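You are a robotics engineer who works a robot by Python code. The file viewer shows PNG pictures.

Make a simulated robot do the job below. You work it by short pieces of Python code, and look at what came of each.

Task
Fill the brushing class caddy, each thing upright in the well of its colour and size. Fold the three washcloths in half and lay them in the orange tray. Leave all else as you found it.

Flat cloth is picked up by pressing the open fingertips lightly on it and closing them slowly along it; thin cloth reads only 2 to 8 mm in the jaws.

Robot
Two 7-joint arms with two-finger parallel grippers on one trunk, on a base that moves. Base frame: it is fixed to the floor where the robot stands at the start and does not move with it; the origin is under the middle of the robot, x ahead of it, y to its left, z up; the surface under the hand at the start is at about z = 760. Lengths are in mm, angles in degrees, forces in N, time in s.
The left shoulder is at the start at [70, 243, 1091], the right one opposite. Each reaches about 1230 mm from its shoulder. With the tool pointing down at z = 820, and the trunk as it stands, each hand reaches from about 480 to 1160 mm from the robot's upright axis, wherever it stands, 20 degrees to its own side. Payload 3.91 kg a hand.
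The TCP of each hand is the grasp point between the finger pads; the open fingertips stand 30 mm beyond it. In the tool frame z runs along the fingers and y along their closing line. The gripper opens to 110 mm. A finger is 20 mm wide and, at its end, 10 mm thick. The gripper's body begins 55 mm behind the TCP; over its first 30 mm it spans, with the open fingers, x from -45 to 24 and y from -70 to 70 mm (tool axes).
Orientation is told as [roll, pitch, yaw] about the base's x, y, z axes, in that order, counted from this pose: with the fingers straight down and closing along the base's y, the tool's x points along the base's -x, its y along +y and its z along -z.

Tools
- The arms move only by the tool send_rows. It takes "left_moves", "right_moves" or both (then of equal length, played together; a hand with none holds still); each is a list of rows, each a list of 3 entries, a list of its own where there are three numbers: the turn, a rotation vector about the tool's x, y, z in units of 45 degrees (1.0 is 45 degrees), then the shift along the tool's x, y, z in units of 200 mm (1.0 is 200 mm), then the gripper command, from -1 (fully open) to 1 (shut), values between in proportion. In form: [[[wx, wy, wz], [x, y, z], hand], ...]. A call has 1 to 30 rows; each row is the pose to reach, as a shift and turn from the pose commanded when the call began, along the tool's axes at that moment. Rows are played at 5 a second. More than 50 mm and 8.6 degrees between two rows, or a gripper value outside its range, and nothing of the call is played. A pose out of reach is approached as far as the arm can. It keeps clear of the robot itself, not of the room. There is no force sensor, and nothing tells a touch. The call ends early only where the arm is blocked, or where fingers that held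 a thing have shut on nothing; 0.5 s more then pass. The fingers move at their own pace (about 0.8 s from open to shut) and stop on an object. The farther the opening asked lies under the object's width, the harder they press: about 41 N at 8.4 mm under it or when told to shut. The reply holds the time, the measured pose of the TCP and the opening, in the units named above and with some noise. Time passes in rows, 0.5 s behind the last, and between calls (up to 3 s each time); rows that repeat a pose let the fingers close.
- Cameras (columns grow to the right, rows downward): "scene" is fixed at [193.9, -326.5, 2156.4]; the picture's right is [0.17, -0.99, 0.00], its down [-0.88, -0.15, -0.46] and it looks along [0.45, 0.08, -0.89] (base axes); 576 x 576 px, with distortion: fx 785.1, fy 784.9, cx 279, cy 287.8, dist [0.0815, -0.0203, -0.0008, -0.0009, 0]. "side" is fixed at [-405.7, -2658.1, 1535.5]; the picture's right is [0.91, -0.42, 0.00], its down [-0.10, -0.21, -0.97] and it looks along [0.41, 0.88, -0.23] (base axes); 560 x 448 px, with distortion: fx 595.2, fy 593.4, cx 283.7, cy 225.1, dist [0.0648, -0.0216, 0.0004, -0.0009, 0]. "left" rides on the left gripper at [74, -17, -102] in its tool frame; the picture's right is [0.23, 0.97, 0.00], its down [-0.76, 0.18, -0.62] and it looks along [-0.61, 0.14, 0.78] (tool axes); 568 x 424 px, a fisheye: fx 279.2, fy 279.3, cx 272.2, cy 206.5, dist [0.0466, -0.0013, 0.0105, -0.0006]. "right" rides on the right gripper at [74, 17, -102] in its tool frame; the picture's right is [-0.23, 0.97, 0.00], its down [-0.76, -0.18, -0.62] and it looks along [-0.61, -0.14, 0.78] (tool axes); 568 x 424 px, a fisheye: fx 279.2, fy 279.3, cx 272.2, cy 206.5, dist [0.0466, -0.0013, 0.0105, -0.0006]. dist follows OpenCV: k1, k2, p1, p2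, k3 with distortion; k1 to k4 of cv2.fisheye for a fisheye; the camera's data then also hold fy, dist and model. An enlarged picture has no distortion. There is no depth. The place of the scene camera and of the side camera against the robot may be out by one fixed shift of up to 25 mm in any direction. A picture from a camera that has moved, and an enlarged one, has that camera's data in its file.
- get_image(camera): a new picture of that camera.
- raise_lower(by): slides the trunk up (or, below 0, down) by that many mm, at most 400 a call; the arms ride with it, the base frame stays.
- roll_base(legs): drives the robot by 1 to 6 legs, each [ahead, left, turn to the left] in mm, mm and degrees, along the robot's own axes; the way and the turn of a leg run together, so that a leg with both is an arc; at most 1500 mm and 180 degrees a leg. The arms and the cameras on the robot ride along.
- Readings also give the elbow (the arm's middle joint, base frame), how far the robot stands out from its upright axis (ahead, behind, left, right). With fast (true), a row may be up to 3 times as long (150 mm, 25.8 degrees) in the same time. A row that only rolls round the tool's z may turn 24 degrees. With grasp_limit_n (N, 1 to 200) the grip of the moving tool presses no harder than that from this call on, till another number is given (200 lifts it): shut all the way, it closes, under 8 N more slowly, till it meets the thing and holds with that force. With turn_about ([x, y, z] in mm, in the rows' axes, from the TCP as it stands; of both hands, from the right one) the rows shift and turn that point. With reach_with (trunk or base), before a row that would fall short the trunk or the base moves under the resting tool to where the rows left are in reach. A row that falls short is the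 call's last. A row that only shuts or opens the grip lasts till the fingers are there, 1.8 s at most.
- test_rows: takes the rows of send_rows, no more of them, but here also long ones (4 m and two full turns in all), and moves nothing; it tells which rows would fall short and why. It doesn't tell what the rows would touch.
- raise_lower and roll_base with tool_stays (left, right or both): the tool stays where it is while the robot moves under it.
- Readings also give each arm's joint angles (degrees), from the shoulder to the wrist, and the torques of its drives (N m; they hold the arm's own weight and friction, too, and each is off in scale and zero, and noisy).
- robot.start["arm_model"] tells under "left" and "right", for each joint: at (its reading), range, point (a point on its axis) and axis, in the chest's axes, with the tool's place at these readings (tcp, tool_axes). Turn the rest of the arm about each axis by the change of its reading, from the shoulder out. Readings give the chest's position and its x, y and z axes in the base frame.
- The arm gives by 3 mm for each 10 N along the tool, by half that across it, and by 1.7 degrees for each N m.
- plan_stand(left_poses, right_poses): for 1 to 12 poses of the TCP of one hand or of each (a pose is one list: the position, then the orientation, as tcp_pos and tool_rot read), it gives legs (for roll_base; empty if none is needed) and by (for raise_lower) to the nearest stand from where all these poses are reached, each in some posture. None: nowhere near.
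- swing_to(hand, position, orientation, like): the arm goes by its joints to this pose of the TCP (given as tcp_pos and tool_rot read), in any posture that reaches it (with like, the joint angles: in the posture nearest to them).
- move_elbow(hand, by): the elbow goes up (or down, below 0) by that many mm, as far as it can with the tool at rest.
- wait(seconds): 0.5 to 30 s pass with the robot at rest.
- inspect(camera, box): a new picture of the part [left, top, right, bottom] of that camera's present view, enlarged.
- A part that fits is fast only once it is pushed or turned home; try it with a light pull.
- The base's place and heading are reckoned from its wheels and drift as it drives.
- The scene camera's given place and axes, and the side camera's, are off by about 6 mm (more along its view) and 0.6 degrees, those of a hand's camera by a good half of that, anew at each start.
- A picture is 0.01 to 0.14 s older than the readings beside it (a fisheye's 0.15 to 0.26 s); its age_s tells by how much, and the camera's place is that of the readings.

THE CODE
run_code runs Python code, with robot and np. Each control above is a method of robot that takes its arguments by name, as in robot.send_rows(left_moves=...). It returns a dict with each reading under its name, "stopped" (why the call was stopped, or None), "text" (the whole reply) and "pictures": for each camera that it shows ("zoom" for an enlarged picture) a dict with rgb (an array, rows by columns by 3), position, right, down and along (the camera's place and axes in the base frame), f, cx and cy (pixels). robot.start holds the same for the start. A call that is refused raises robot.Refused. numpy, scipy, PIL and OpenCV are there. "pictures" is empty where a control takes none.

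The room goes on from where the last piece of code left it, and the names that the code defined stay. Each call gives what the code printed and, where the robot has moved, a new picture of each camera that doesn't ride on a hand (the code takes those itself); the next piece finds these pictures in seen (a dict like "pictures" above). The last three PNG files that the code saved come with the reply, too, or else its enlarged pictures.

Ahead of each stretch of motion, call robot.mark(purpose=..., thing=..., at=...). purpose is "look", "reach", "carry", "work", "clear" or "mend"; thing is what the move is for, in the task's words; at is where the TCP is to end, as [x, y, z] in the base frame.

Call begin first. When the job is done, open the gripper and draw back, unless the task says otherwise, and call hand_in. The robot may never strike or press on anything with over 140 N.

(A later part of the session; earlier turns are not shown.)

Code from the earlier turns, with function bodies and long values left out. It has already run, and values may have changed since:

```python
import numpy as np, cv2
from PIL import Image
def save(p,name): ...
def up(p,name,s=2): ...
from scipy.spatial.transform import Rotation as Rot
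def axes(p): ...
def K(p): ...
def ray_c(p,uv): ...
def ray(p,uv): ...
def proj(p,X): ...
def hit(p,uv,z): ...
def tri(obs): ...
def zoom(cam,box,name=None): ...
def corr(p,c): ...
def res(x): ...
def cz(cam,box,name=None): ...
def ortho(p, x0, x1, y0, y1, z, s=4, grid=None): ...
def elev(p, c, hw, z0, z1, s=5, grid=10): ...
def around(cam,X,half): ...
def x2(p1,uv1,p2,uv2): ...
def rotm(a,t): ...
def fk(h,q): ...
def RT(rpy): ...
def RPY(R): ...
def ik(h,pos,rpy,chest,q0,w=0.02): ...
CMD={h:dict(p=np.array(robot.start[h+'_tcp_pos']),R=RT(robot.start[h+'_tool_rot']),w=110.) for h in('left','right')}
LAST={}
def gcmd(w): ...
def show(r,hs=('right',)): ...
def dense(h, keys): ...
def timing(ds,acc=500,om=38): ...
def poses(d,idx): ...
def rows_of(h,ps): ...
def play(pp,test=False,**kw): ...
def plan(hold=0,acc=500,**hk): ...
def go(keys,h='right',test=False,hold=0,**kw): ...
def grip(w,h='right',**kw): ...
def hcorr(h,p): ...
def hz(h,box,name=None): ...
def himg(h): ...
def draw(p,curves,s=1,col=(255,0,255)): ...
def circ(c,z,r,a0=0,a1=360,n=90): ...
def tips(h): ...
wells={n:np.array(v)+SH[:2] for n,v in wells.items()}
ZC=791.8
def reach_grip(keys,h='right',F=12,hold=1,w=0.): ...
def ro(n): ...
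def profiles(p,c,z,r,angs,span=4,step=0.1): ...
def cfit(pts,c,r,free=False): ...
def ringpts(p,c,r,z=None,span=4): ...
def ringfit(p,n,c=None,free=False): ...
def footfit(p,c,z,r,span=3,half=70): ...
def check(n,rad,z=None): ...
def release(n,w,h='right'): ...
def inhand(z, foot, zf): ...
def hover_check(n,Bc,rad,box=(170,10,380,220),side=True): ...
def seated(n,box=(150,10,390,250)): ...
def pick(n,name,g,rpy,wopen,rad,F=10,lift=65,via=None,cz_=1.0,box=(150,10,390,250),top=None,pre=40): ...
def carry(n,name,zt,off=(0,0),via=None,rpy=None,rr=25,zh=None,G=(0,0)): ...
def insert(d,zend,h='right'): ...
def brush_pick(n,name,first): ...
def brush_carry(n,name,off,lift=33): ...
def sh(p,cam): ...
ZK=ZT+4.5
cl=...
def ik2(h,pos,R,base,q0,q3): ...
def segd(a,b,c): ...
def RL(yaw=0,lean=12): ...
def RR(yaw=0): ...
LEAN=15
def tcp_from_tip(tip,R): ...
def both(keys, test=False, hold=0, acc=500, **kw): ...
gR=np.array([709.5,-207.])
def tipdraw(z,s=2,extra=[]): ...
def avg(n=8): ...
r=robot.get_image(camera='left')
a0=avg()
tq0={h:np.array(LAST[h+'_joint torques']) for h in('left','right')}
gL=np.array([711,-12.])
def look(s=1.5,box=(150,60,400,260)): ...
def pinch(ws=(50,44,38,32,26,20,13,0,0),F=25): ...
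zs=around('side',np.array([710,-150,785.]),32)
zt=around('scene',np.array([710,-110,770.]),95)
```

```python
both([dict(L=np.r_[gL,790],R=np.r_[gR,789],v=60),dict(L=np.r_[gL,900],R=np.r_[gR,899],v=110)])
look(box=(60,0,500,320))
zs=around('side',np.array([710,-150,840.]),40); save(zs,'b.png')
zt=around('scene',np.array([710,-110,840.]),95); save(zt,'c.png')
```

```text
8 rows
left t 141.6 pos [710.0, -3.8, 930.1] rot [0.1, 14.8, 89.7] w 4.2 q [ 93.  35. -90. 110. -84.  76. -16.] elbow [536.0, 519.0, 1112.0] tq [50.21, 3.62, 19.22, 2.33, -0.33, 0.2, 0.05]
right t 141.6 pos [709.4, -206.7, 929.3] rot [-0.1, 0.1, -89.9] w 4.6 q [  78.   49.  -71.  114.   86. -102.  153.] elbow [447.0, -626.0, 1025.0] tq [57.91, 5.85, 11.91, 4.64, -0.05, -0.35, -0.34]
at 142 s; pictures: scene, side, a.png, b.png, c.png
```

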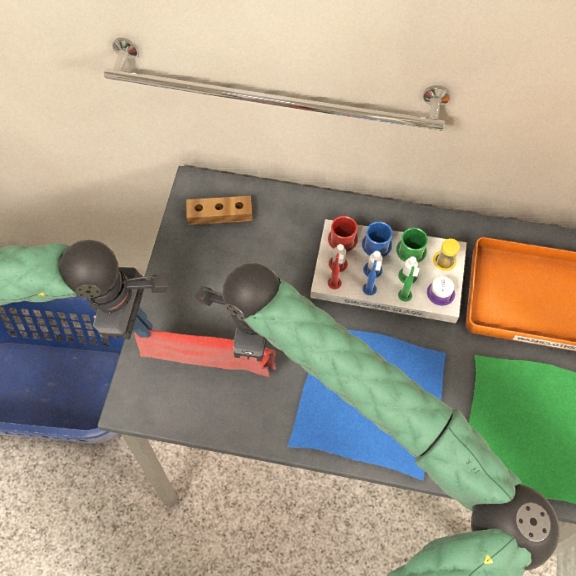

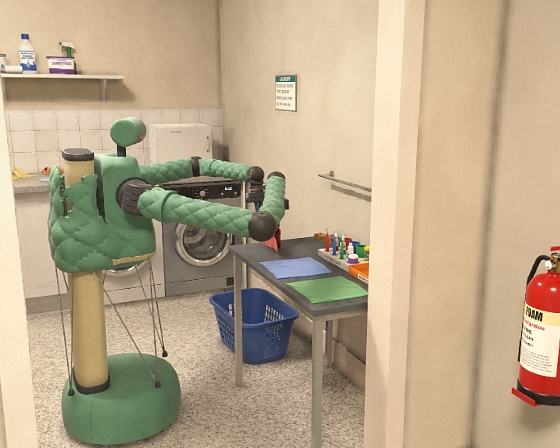

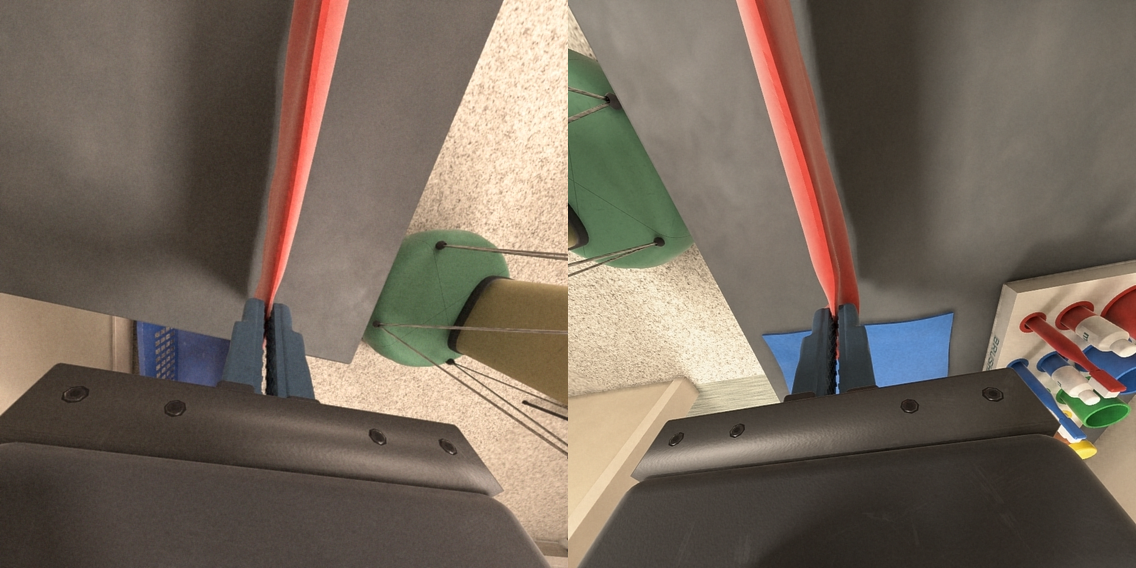

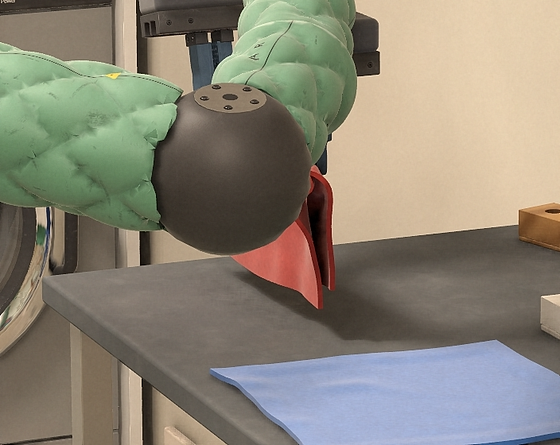

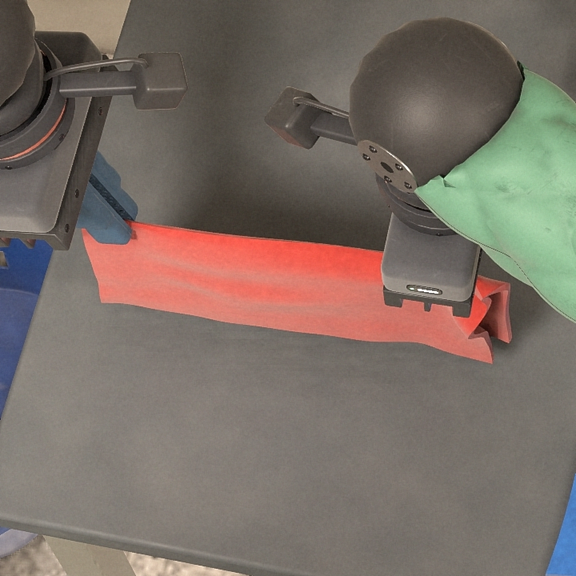

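```python
zt=around('scene',np.array([710,-225,860.]),30); save(zt,'a.png')
zs=around('side',np.array([710,-235,845.]),22); Image.fromarray(elev(zs,[710,-238],60,755,920,s=5)).save('b.png')
```

```text
at 144 s; pictures: a.png, b.png
```

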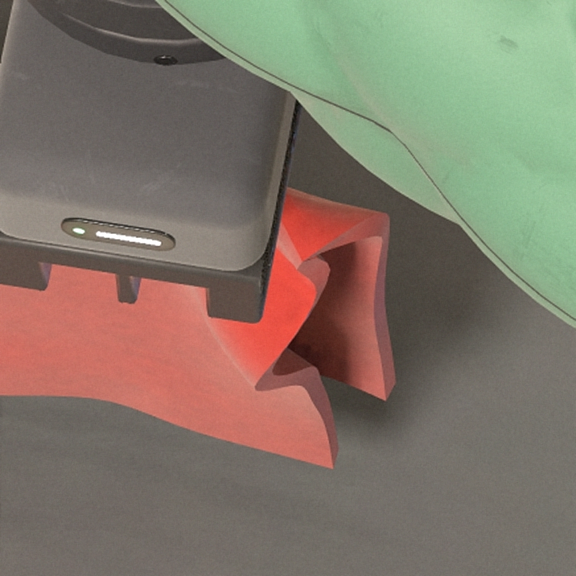

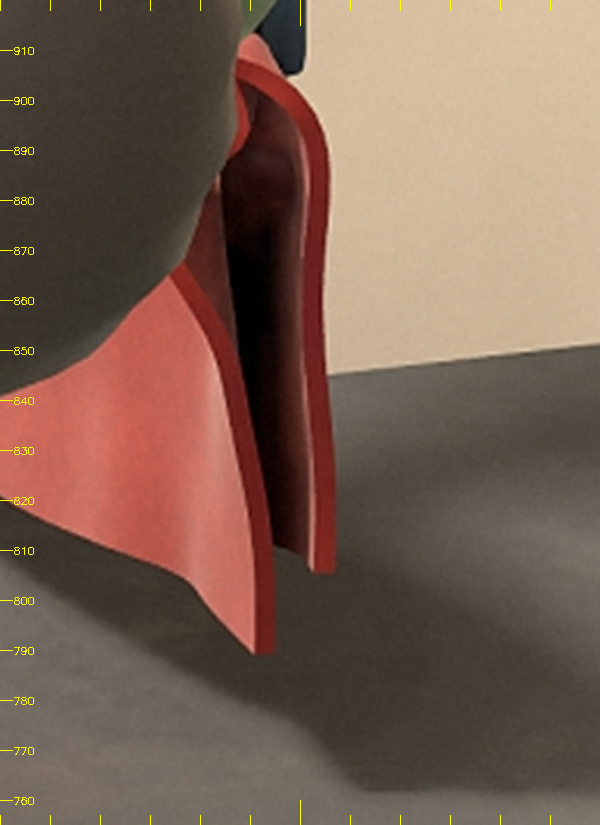

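```python
robot.mark(purpose='carry',thing='red washcloth',at=[1005,-828,805])
b0=np.array(LAST['robot x, y, heading']); m0={h:(np.array(LAST[h+'_tcp_pos']),RT(LAST[h+'_tool_rot'])) for h in('left','right')}
r=robot.roll_base(legs=[[196,-118,-28]]); show(r,('left','right')); print(r['text'])
```

```text
left t 146.7 pos [785.1, -492.9, 930.1] rot [0.1, 15.0, 62.3] w 4.2 q [ 93.  35. -90. 110. -84.  76. -15.] elbow [874.0, 52.0, 1112.0] tq [50.83, 4.51, 19.65, 2.7, -0.21, 0.39, 0.06]
right t 146.7 pos [689.6, -672.3, 928.8] rot [-0.2, 0.1, -117.5] w 4.6 q [  78.   49.  -71.  114.   86. -102.  153.] elbow [262.0, -921.0, 1025.0] tq [57.38, 6.59, 12.55, 4.56, 0.1, -0.4, -0.33]
t: 146.7
left_tcp_pos: [785.1, -492.9, 930.1]
left_tool_rot: [0.1, 15.0, 62.3]
left_gripper_width: 4.2
left_joint angles: [92.6, 34.7, -89.7, 109.7, -83.9, 76.3, -15.4]
left_joint torques: [50.83, 4.51, 19.65, 2.7, -0.21, 0.39, 0.06]
left_elbow: [874.0, 52.0, 1112.0]
right_tcp_pos: [689.6, -672.3, 928.8]
right_tool_rot: [-0.2, 0.1, -117.5]
right_gripper_width: 4.6
right_joint angles: [78.4, 48.8, -71.4, 113.9, 86.5, -101.8, 153.1]
right_joint torques: [57.38, 6.59, 12.55, 4.56, 0.1, -0.4, -0.33]
right_elbow: [262.0, -921.0, 1025.0]
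trunk travel left (down, up): [-535.0, 405.0]
robot x, y, heading: [159.9, -156.3, -27.8]
stands out: [770.0, 270.0, 590.0, 720.0]
chest position: [167.1, -165.3, 1089.7]
chest axes: [[0.8852, -0.4652, -0.0103], [0.4652, 0.8852, 0.0013], [0.0085, -0.006, 0.9999]]
at 147 s; pictures: scene, side
```

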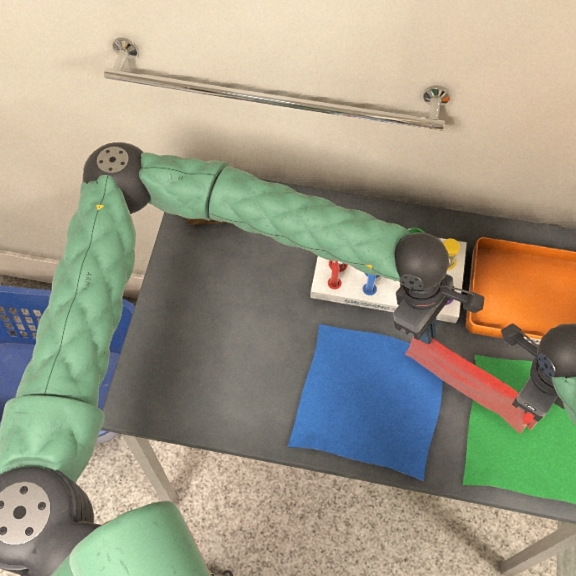

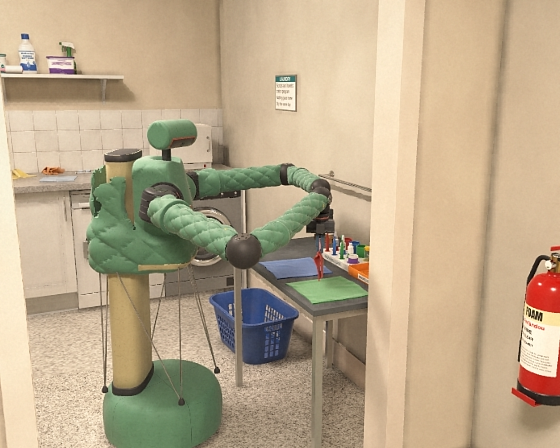

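```python
dpsi=-27.6
for h in('left','right'):
    CMD[h]['p']=np.array(LAST[h+'_tcp_pos']); CMD[h]['R']=Rot.from_euler('z',dpsi,degrees=True).as_matrix()@CMD[h]['R']; print(RPY(CMD[h]['R']))
zt=around('scene',np.array([785,-495,910.]),22); zs=around('side',np.array([735,-585,900.]),24)
Image.fromarray(np.hstack([tipdraw(zt,1.5)[:660],tipdraw(zs,1.5)[:660]])).save('a.png')
il=himg('left'); ir=himg('right')
ex=[np.vstack([np.linspace(v[i],v[(i+1)%4],20) for i in range(4)]) for v in (cl['blue'],cl['green'])]+[circ(wells[n],ZC,ro(n)) for n in wells]
Image.fromarray(draw(il,ex,2)).save('b.png'); Image.fromarray(draw(ir,ex,2)).save('c.png')
```

```text
[ 0.  15.  62.4]
[   0.     0.  -117.6]
at 149 s; pictures: a.png, b.png, c.png
```

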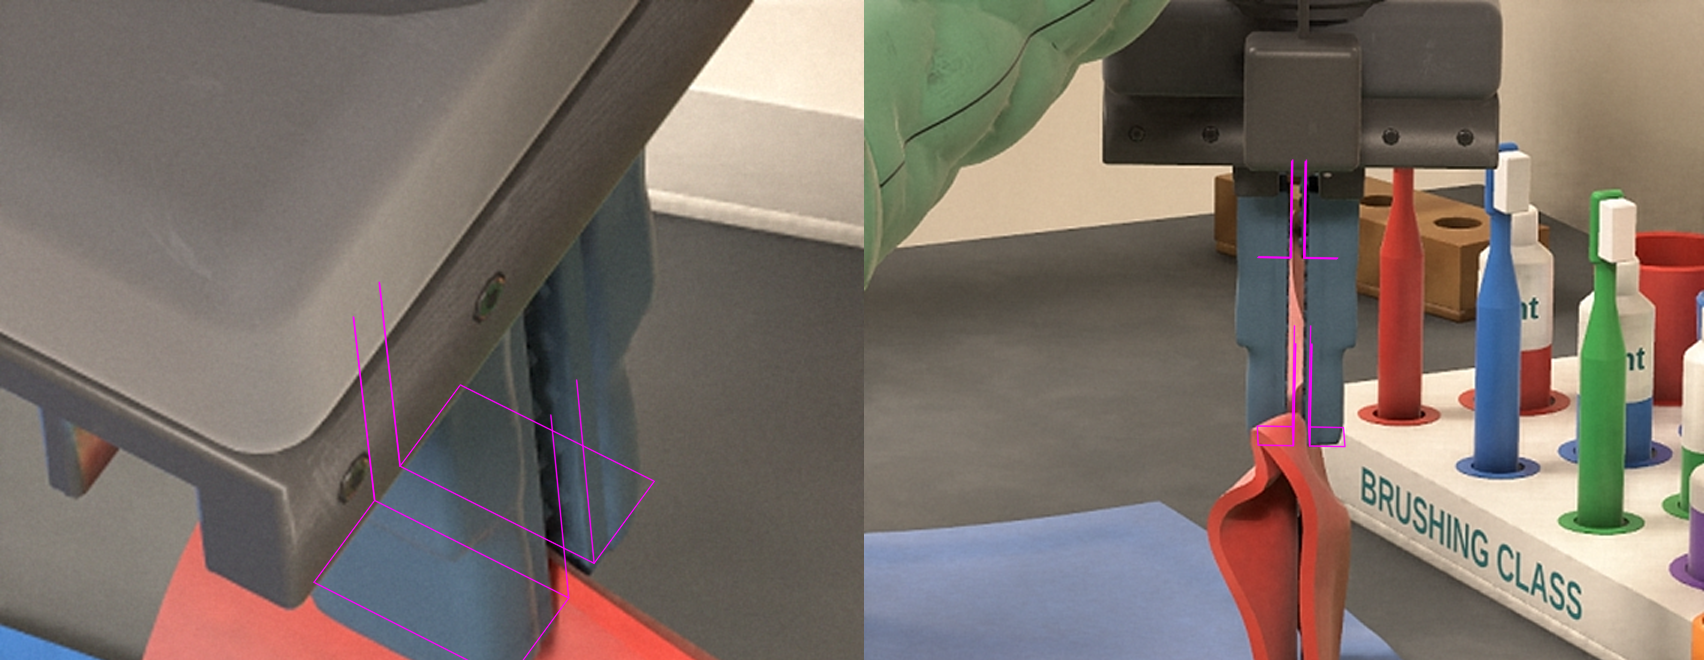

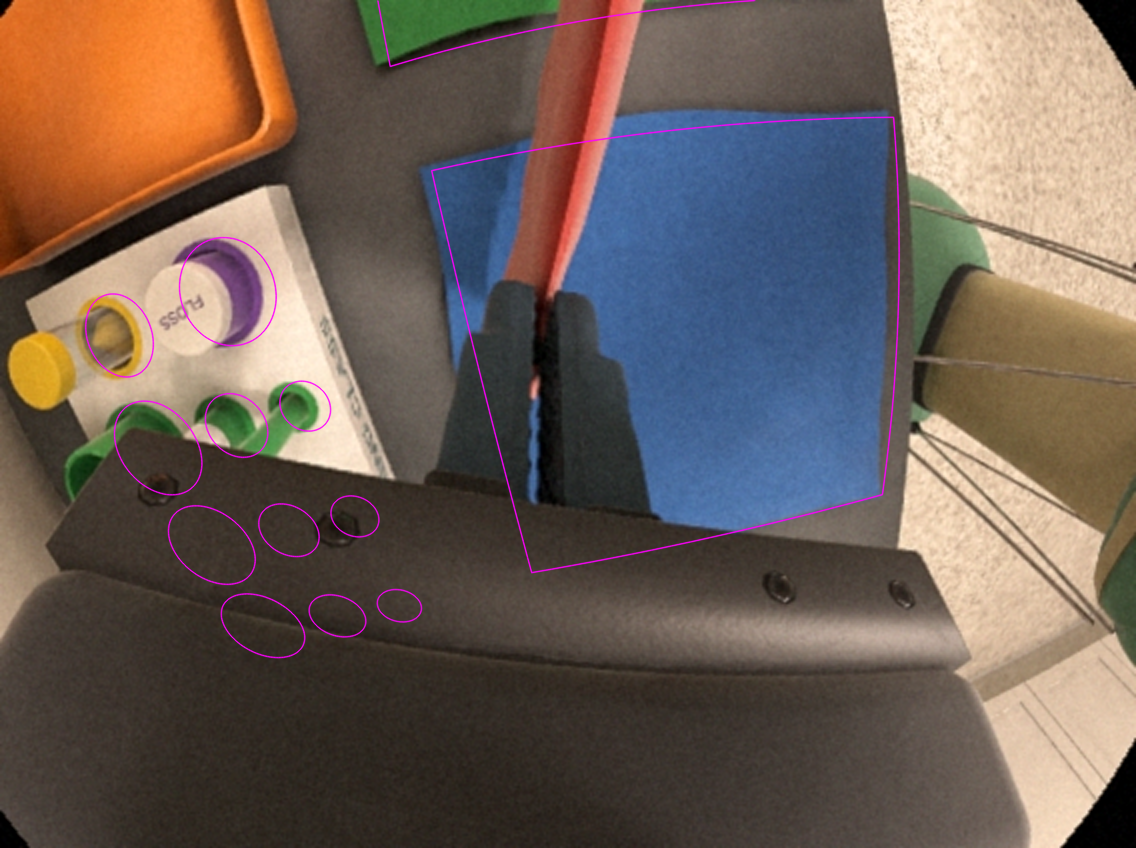

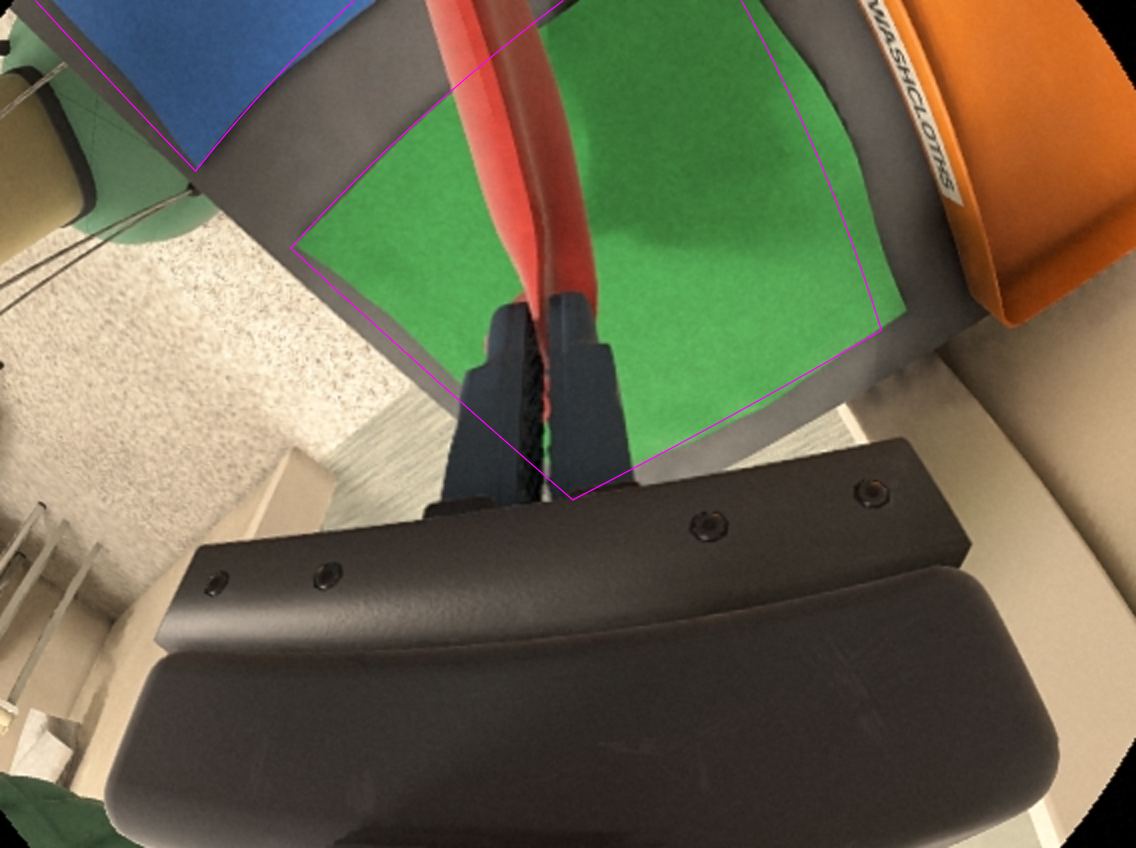

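```python
print('green far right',hit(ir,(905/2,310/2),ZK),'tray near-right rim',hit(ir,[(1003/2,318/2),(1130/2,255/2)],802),'tray near-left rim (left cam)',hit(il,[(262/2,135/2)],802))
cl['green'][2]=hit(ir,(905/2,310/2),ZK)[0]
def pair(cx,cy,z,yaw,dl=99,dr=95.5,**k):
    n=np.array([-np.sin(np.radians(yaw)),np.cos(np.radians(yaw))]); c=np.array([cx,cy])
    return dict(L=np.r_[c+dl*n,z+1],R=np.r_[c-dr*n,z],yaw=yaw,**k)
TY=lambda x:-735.5-(x-960)*np.tan(np.radians(1.4))
def jamb_check(keys):
    base=LAST['robot x, y, heading']; q=np.array(LAST['right_joint angles']); ql=np.array(LAST['left_joint angles'])
    for k in keys:
        R=RR(k['yaw']); qr,e,pr=ik2('right',tcp_from_tip(k['R'],R),R,base,q,q[2])
        Rl=RL(k['yaw'],LEAN); q2,e2,pl=ik2('left',tcp_from_tip(k['L'],Rl),Rl,base,ql,ql[2])
        print(k['R'],qr.round(0),'elbow',pr[3].round(0),'jamb',round(segd(pr[3][:2],pr[5][:2],np.array([756,-919.]))),'| left',q2.round(0),pl[3].round(0))
keysB=[pair(775,TY(775)+2,902,-1.4,r=50),pair(860,TY(860),897,-1.4,r=30,v=160),pair(930,TY(930),874,-1.4,r=25,v=110),pair(972,TY(972),838,-1.4,r=25,v=80),pair(1012,TY(1012),780,-1.4,v=70)]
jamb_check(keysB); both(keysB,test=True);
```

```text
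green far right [[ 816.68 -854.34  766.3 ]] tray near-right rim [[ 862.02 -869.14  802.  ]
 [ 963.97 -888.07  802.  ]] tray near-left rim (left cam) [[ 878.39 -591.7   802.  ]]
[ 772.67 -824.45  902.  ] [  79.   46.  -71.   90.   83. -101.  106.] elbow [ 288. -910. 1032.] jamb 90 | left [ 91.  20. -90.  97. -92.  76.  13.] [ 867.  -80. 1107.]
[ 857.67 -828.53  897.  ] [  80.   37.  -71.   77.   80. -101.  101.] elbow [ 367. -874. 1031.] jamb 81 | left [ 91.  21. -90.  87. -90.  76.   3.] [ 868.  -77. 1102.]
[ 927.67 -830.24  874.  ] [ 80.  29. -71.  64.  77. -99.  96.] elbow [ 432. -832. 1026.] jamb 88 | left [ 89.  20. -90.  79. -89.  75.  -5.] [ 867.  -83. 1086.]
[ 969.67 -831.26  838.  ] [ 80.  23. -71.  54.  74. -96.  92.] elbow [ 472. -797. 1016.] jamb 102 | left [ 87.  19. -90.  72. -90.  74. -10.] [ 864.  -92. 1064.]
[1009.67 -832.24  780.  ] [ 78.  16. -71.  40.  71. -91.  86.] elbow [ 516. -748. 1000.] jamb 128 | left [ 83.  17. -90.  65. -91.  72. -16.] [ 858. -107. 1031.]
camera centres apart, least 63.92416304792672
20 rows; every row is in reach
at 149 s; pictures: scene, side
```

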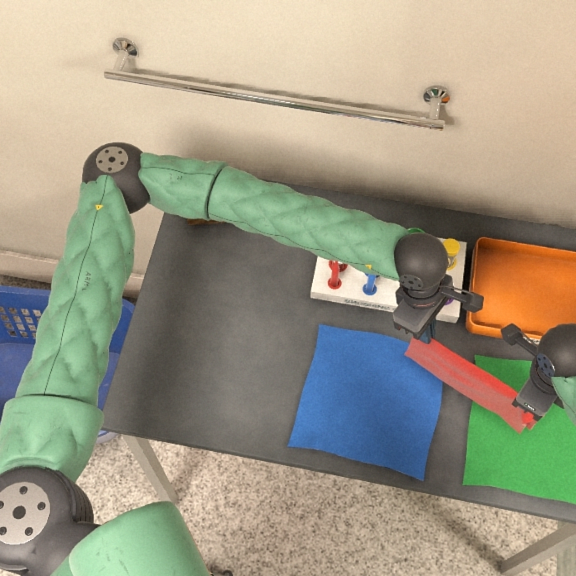

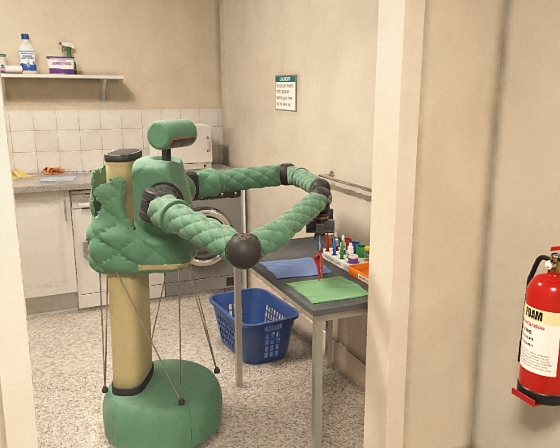

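```python
robot.mark(purpose='carry',thing='red washcloth',at=[1010,-832,810])
both(keysB)
def look2():
    il=himg('left'); ir=himg('right'); Image.fromarray(np.hstack([cv2.resize(x['rgb'],None,fx=1.5,fy=1.5,interpolation=cv2.INTER_CUBIC) for x in(il,ir)])).save('a.png'); return il,ir
look2()
zt=cz('scene',[450,215,576,355],'b.png')
```

```text
20 rows
left t 153.7 pos [1014.2, -630.3, 809.1] rot [-0.2, 15.0, 88.5] w 4.2 q [ 86.  19. -92.  68. -90.  70. -15.] elbow [859.0, -97.0, 1048.0] tq [61.5, 3.79, 17.62, 3.85, -0.25, 0.07, 0.33]
right t 153.7 pos [1010.3, -830.3, 809.4] rot [-0.2, -0.1, -91.2] w 4.2 q [ 80.  18. -76.  45.  75. -91.  89.] elbow [502.0, -769.0, 1012.0] tq [83.34, 3.8, 7.92, 7.41, 0.13, -0.3, -0.4]
at 154 s; pictures: scene, side, a.png, b.png
```

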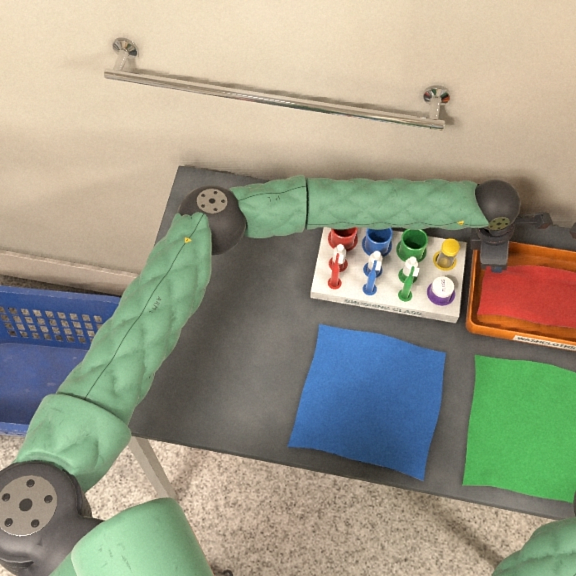

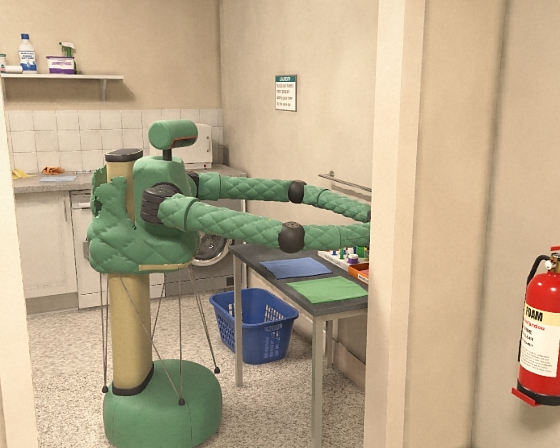

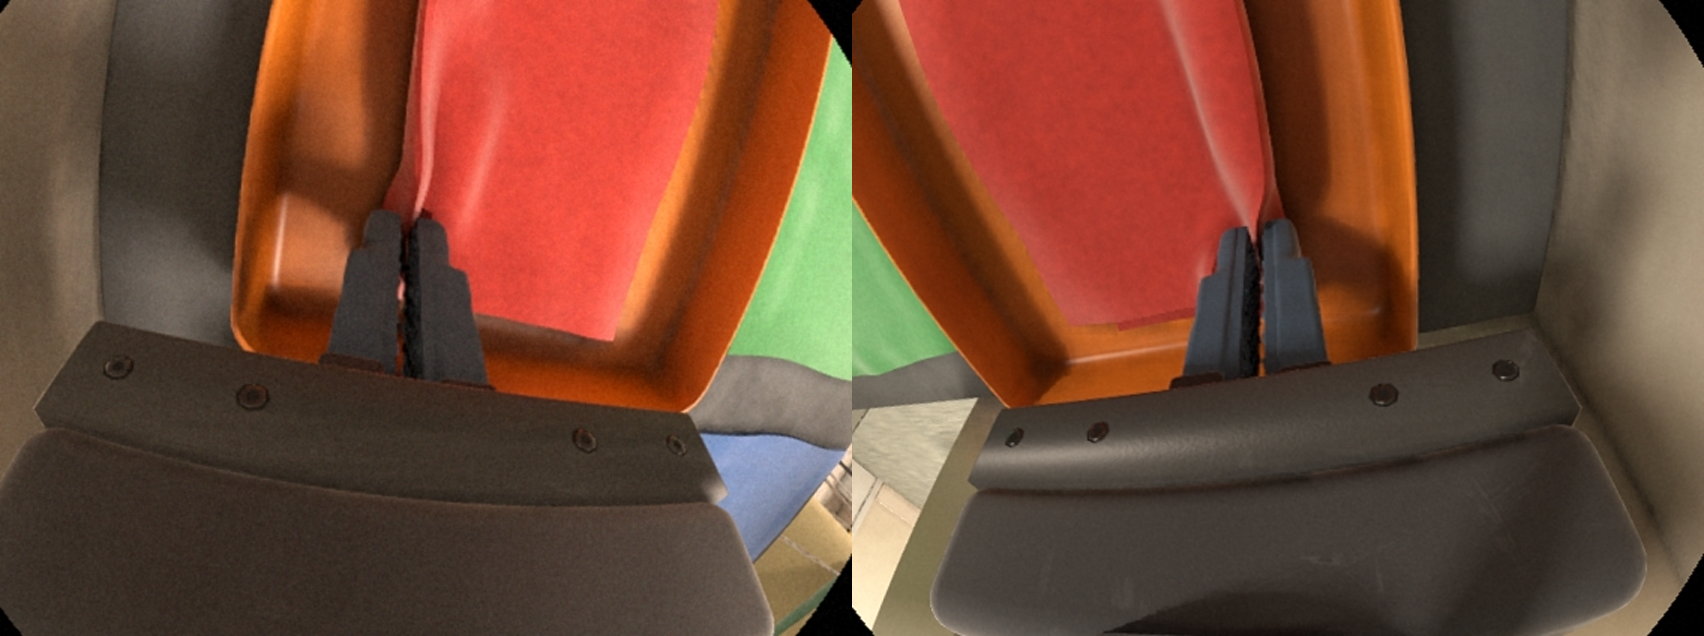

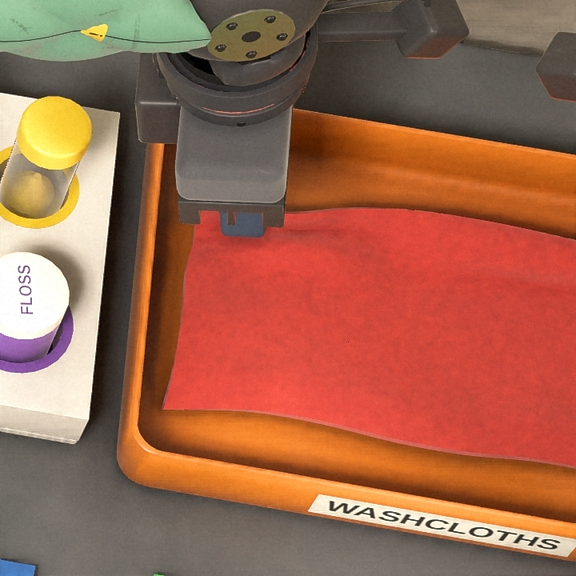

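```python
robot.mark(purpose='clear',thing='red washcloth',at=[1015,-832,880])
play({h:[(CMD[h]['p'],CMD[h]['R'],26.)] for h in('left','right')})
look(); zt=cz('scene',[450,215,576,355],'b.png')
```

```text
1 rows
left t 159.7 pos [1013.6, -630.6, 809.4] rot [-0.1, 14.9, 88.5] w 26.2 q [ 86.  19. -92.  68. -90.  70. -15.] elbow [859.0, -97.0, 1048.0] tq [60.84, 3.84, 17.62, 4.34, -0.15, 0.16, 0.12]
right t 159.7 pos [1009.3, -830.9, 809.5] rot [-0.3, 0.0, -91.2] w 26.2 q [ 80.  19. -76.  46.  75. -91.  89.] elbow [501.0, -770.0, 1012.0] tq [83.6, 3.08, 7.85, 7.17, 0.15, -0.18, -0.38]
at 160 s; pictures: scene, side, a.png, b.png
```

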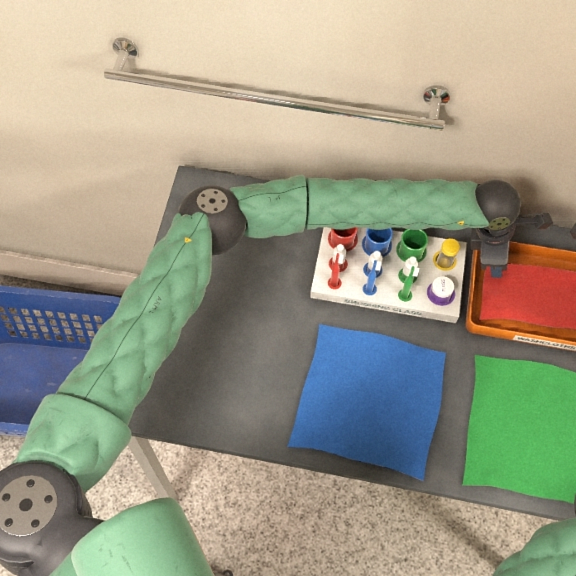

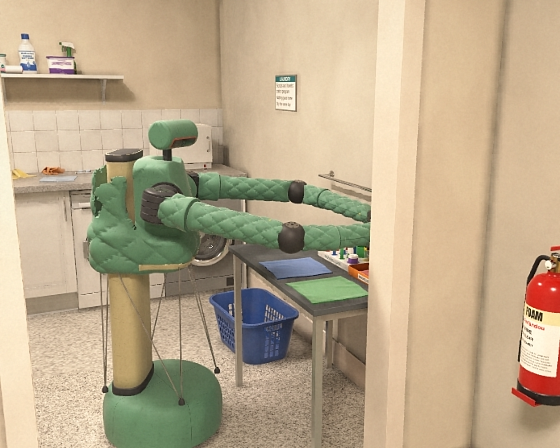

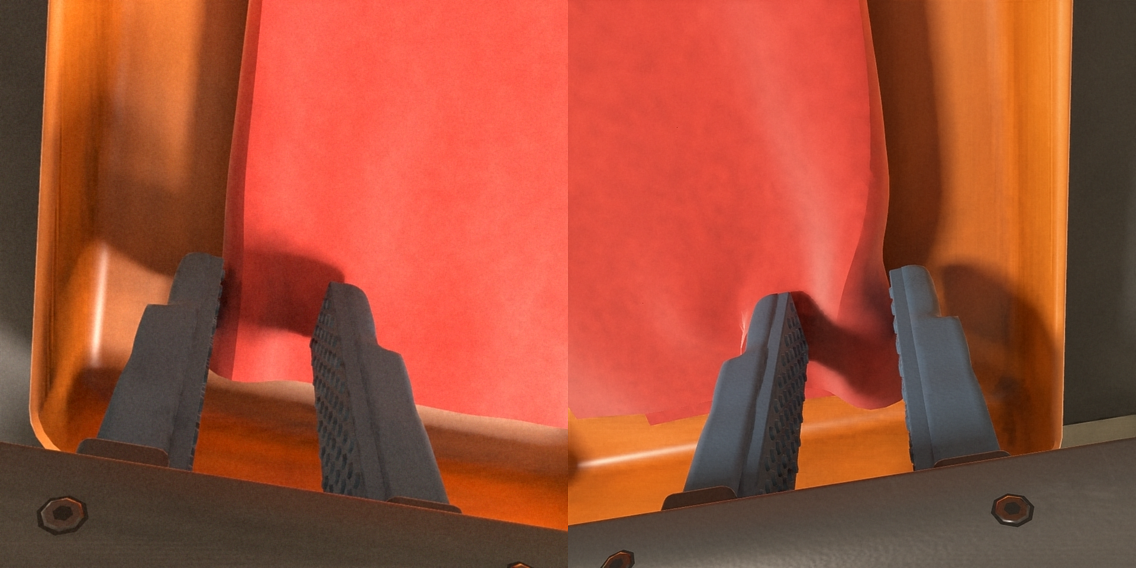

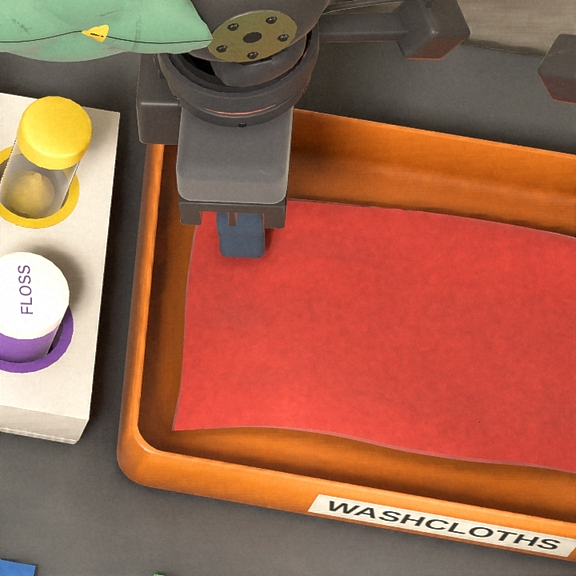

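```python
il,ir=look2()
o1=ortho(zt,850,1070,-800,-580,772,3,grid=20)
zr=hz('right',[0,0,420,300]); zl=hz('left',[200,0,568,300])
o2=ortho(ir,850,1070,-900,-680,772,3,grid=20); o3=ortho(il,850,1070,-800,-580,772,3,grid=20)
Image.fromarray(np.hstack([o1,o3,o2])).save('b.png')
save(hz('right',[110,170,250,260]),'c.png')
```

```text
at 160 s; pictures: a.png, b.png, c.png
```

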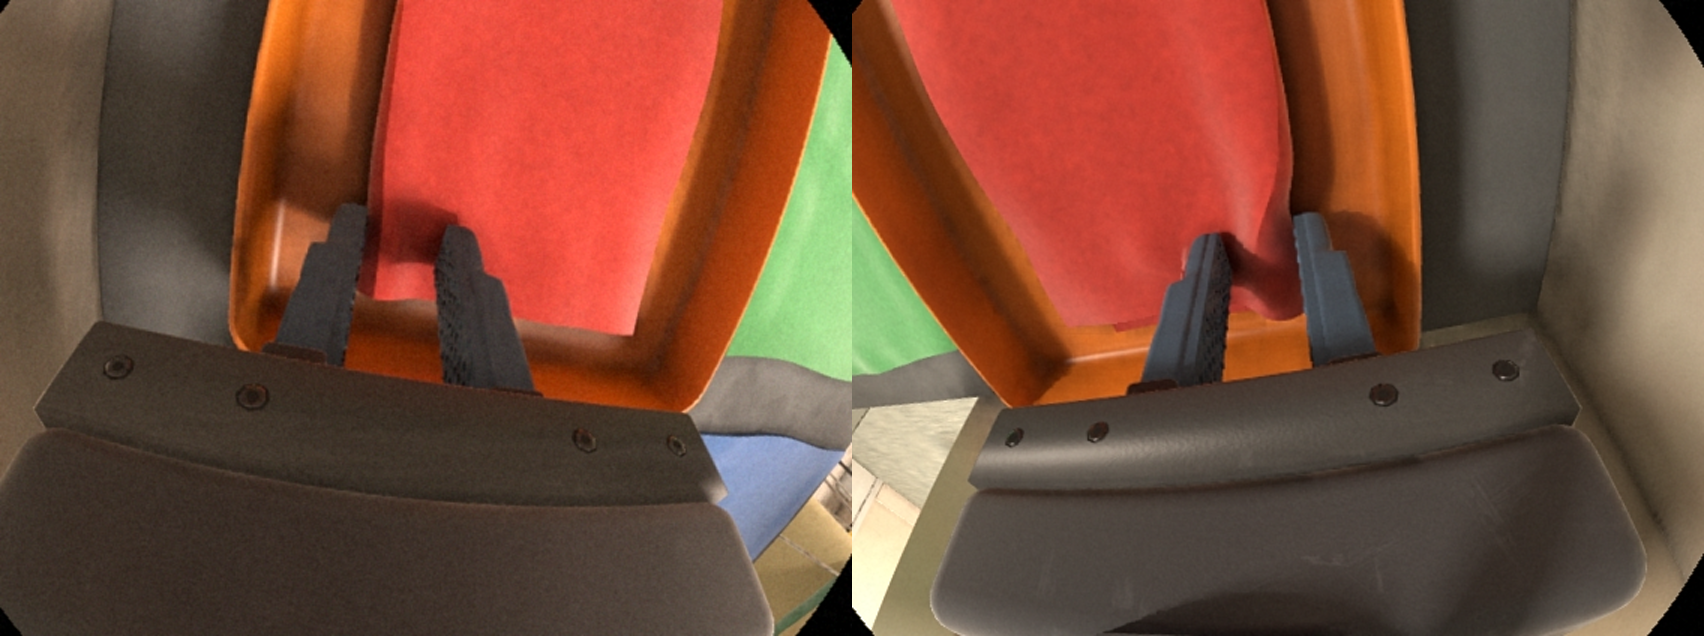

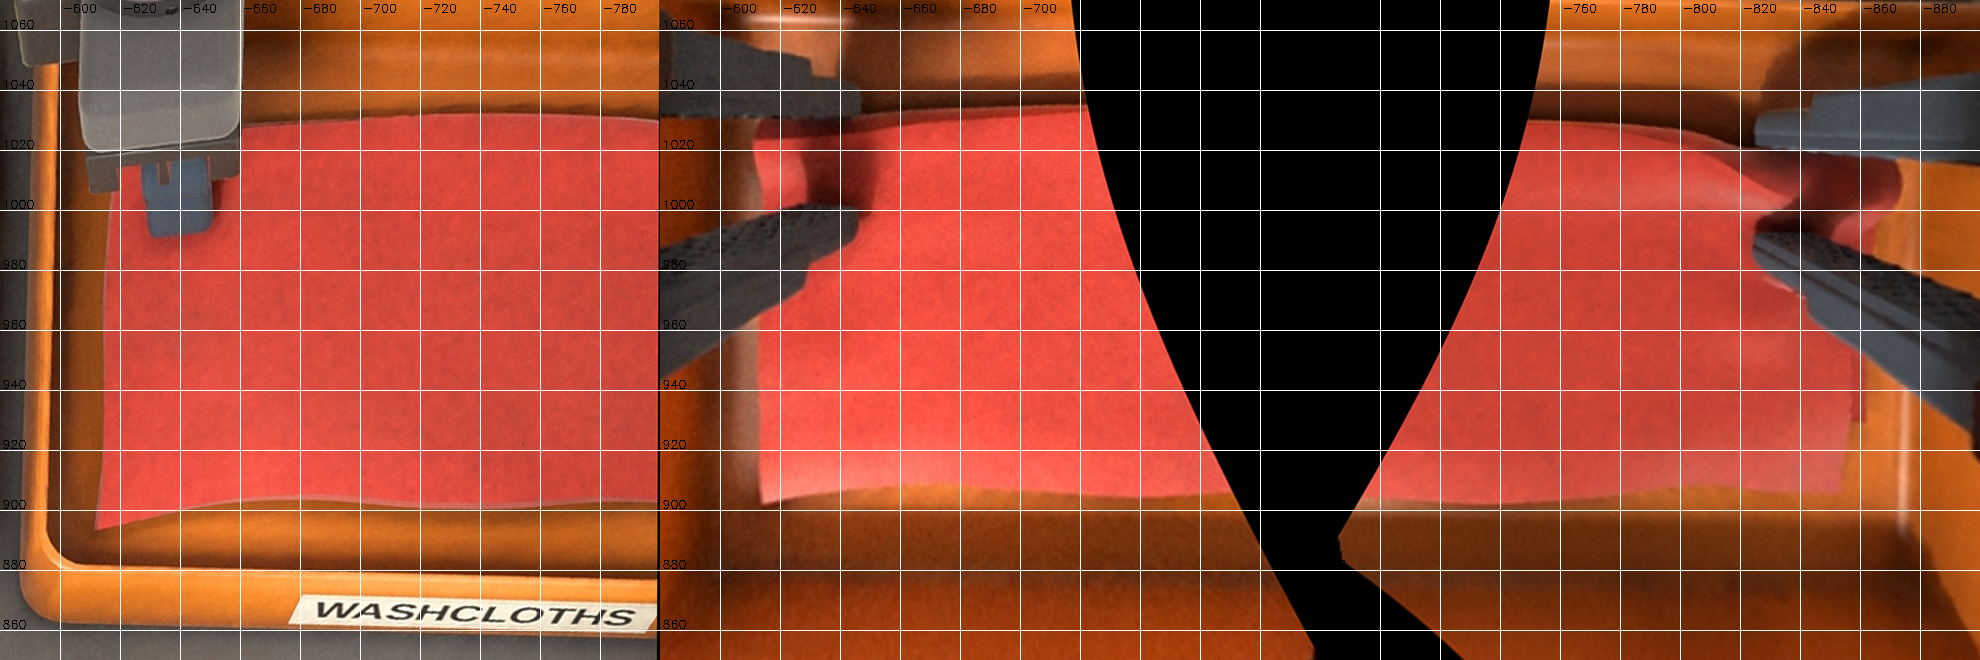

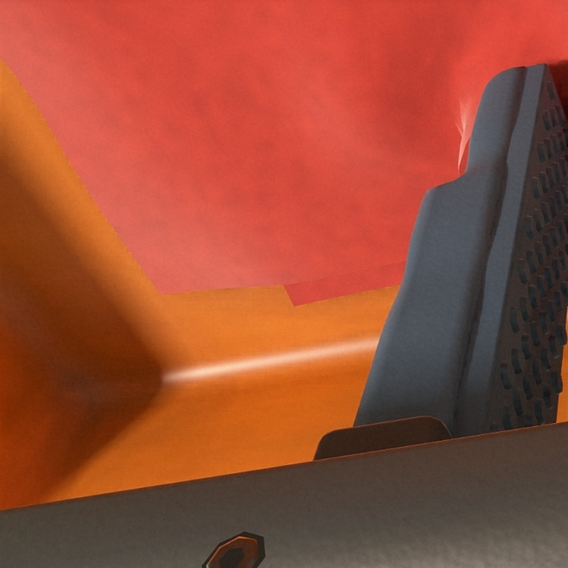

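```python
robot.mark(purpose='clear',thing='red washcloth',at=[975,-832,840])
both([pair(1012,TY(1012),806,-1.4,r=12,v=70,w=26),pair(975,TY(975),812,-1.4,v=90,w=26)])
def look3(z=772):
    il,ir=look2(); zt=cz('scene',[450,215,576,355])
    zr=hz('right',[120,20,480,300]); zl=hz('left',[90,20,450,300])
    Image.fromarray(np.hstack([ortho(zt,850,1070,-800,-580,z,3,grid=20),ortho(il,850,1070,-760,-580,z,3,grid=20),ortho(ir,850,1070,-900,-720,z,3,grid=20)])).save('b.png')
    Image.fromarray(np.hstack([zl['rgb'],zr['rgb']])).save('c.png')
look3()
```

```text
5 rows
left t 161.2 pos [976.7, -629.0, 841.3] rot [-0.2, 14.9, 88.5] w 26.2 q [ 88.  20. -92.  75. -89.  71. -10.] elbow [863.0, -84.0, 1070.0] tq [60.55, 2.94, 19.33, 3.5, -0.09, 0.2, 0.01]
right t 161.2 pos [972.6, -830.8, 841.1] rot [-0.2, 0.0, -91.2] w 26.2 q [ 81.  25. -76.  56.  77. -94.  94.] elbow [462.9, -808.9, 1019.0] tq [81.0, 3.27, 10.03, 6.42, 0.24, -0.36, -0.38]
at 161 s; pictures: scene, side, a.png, b.png, c.png
```

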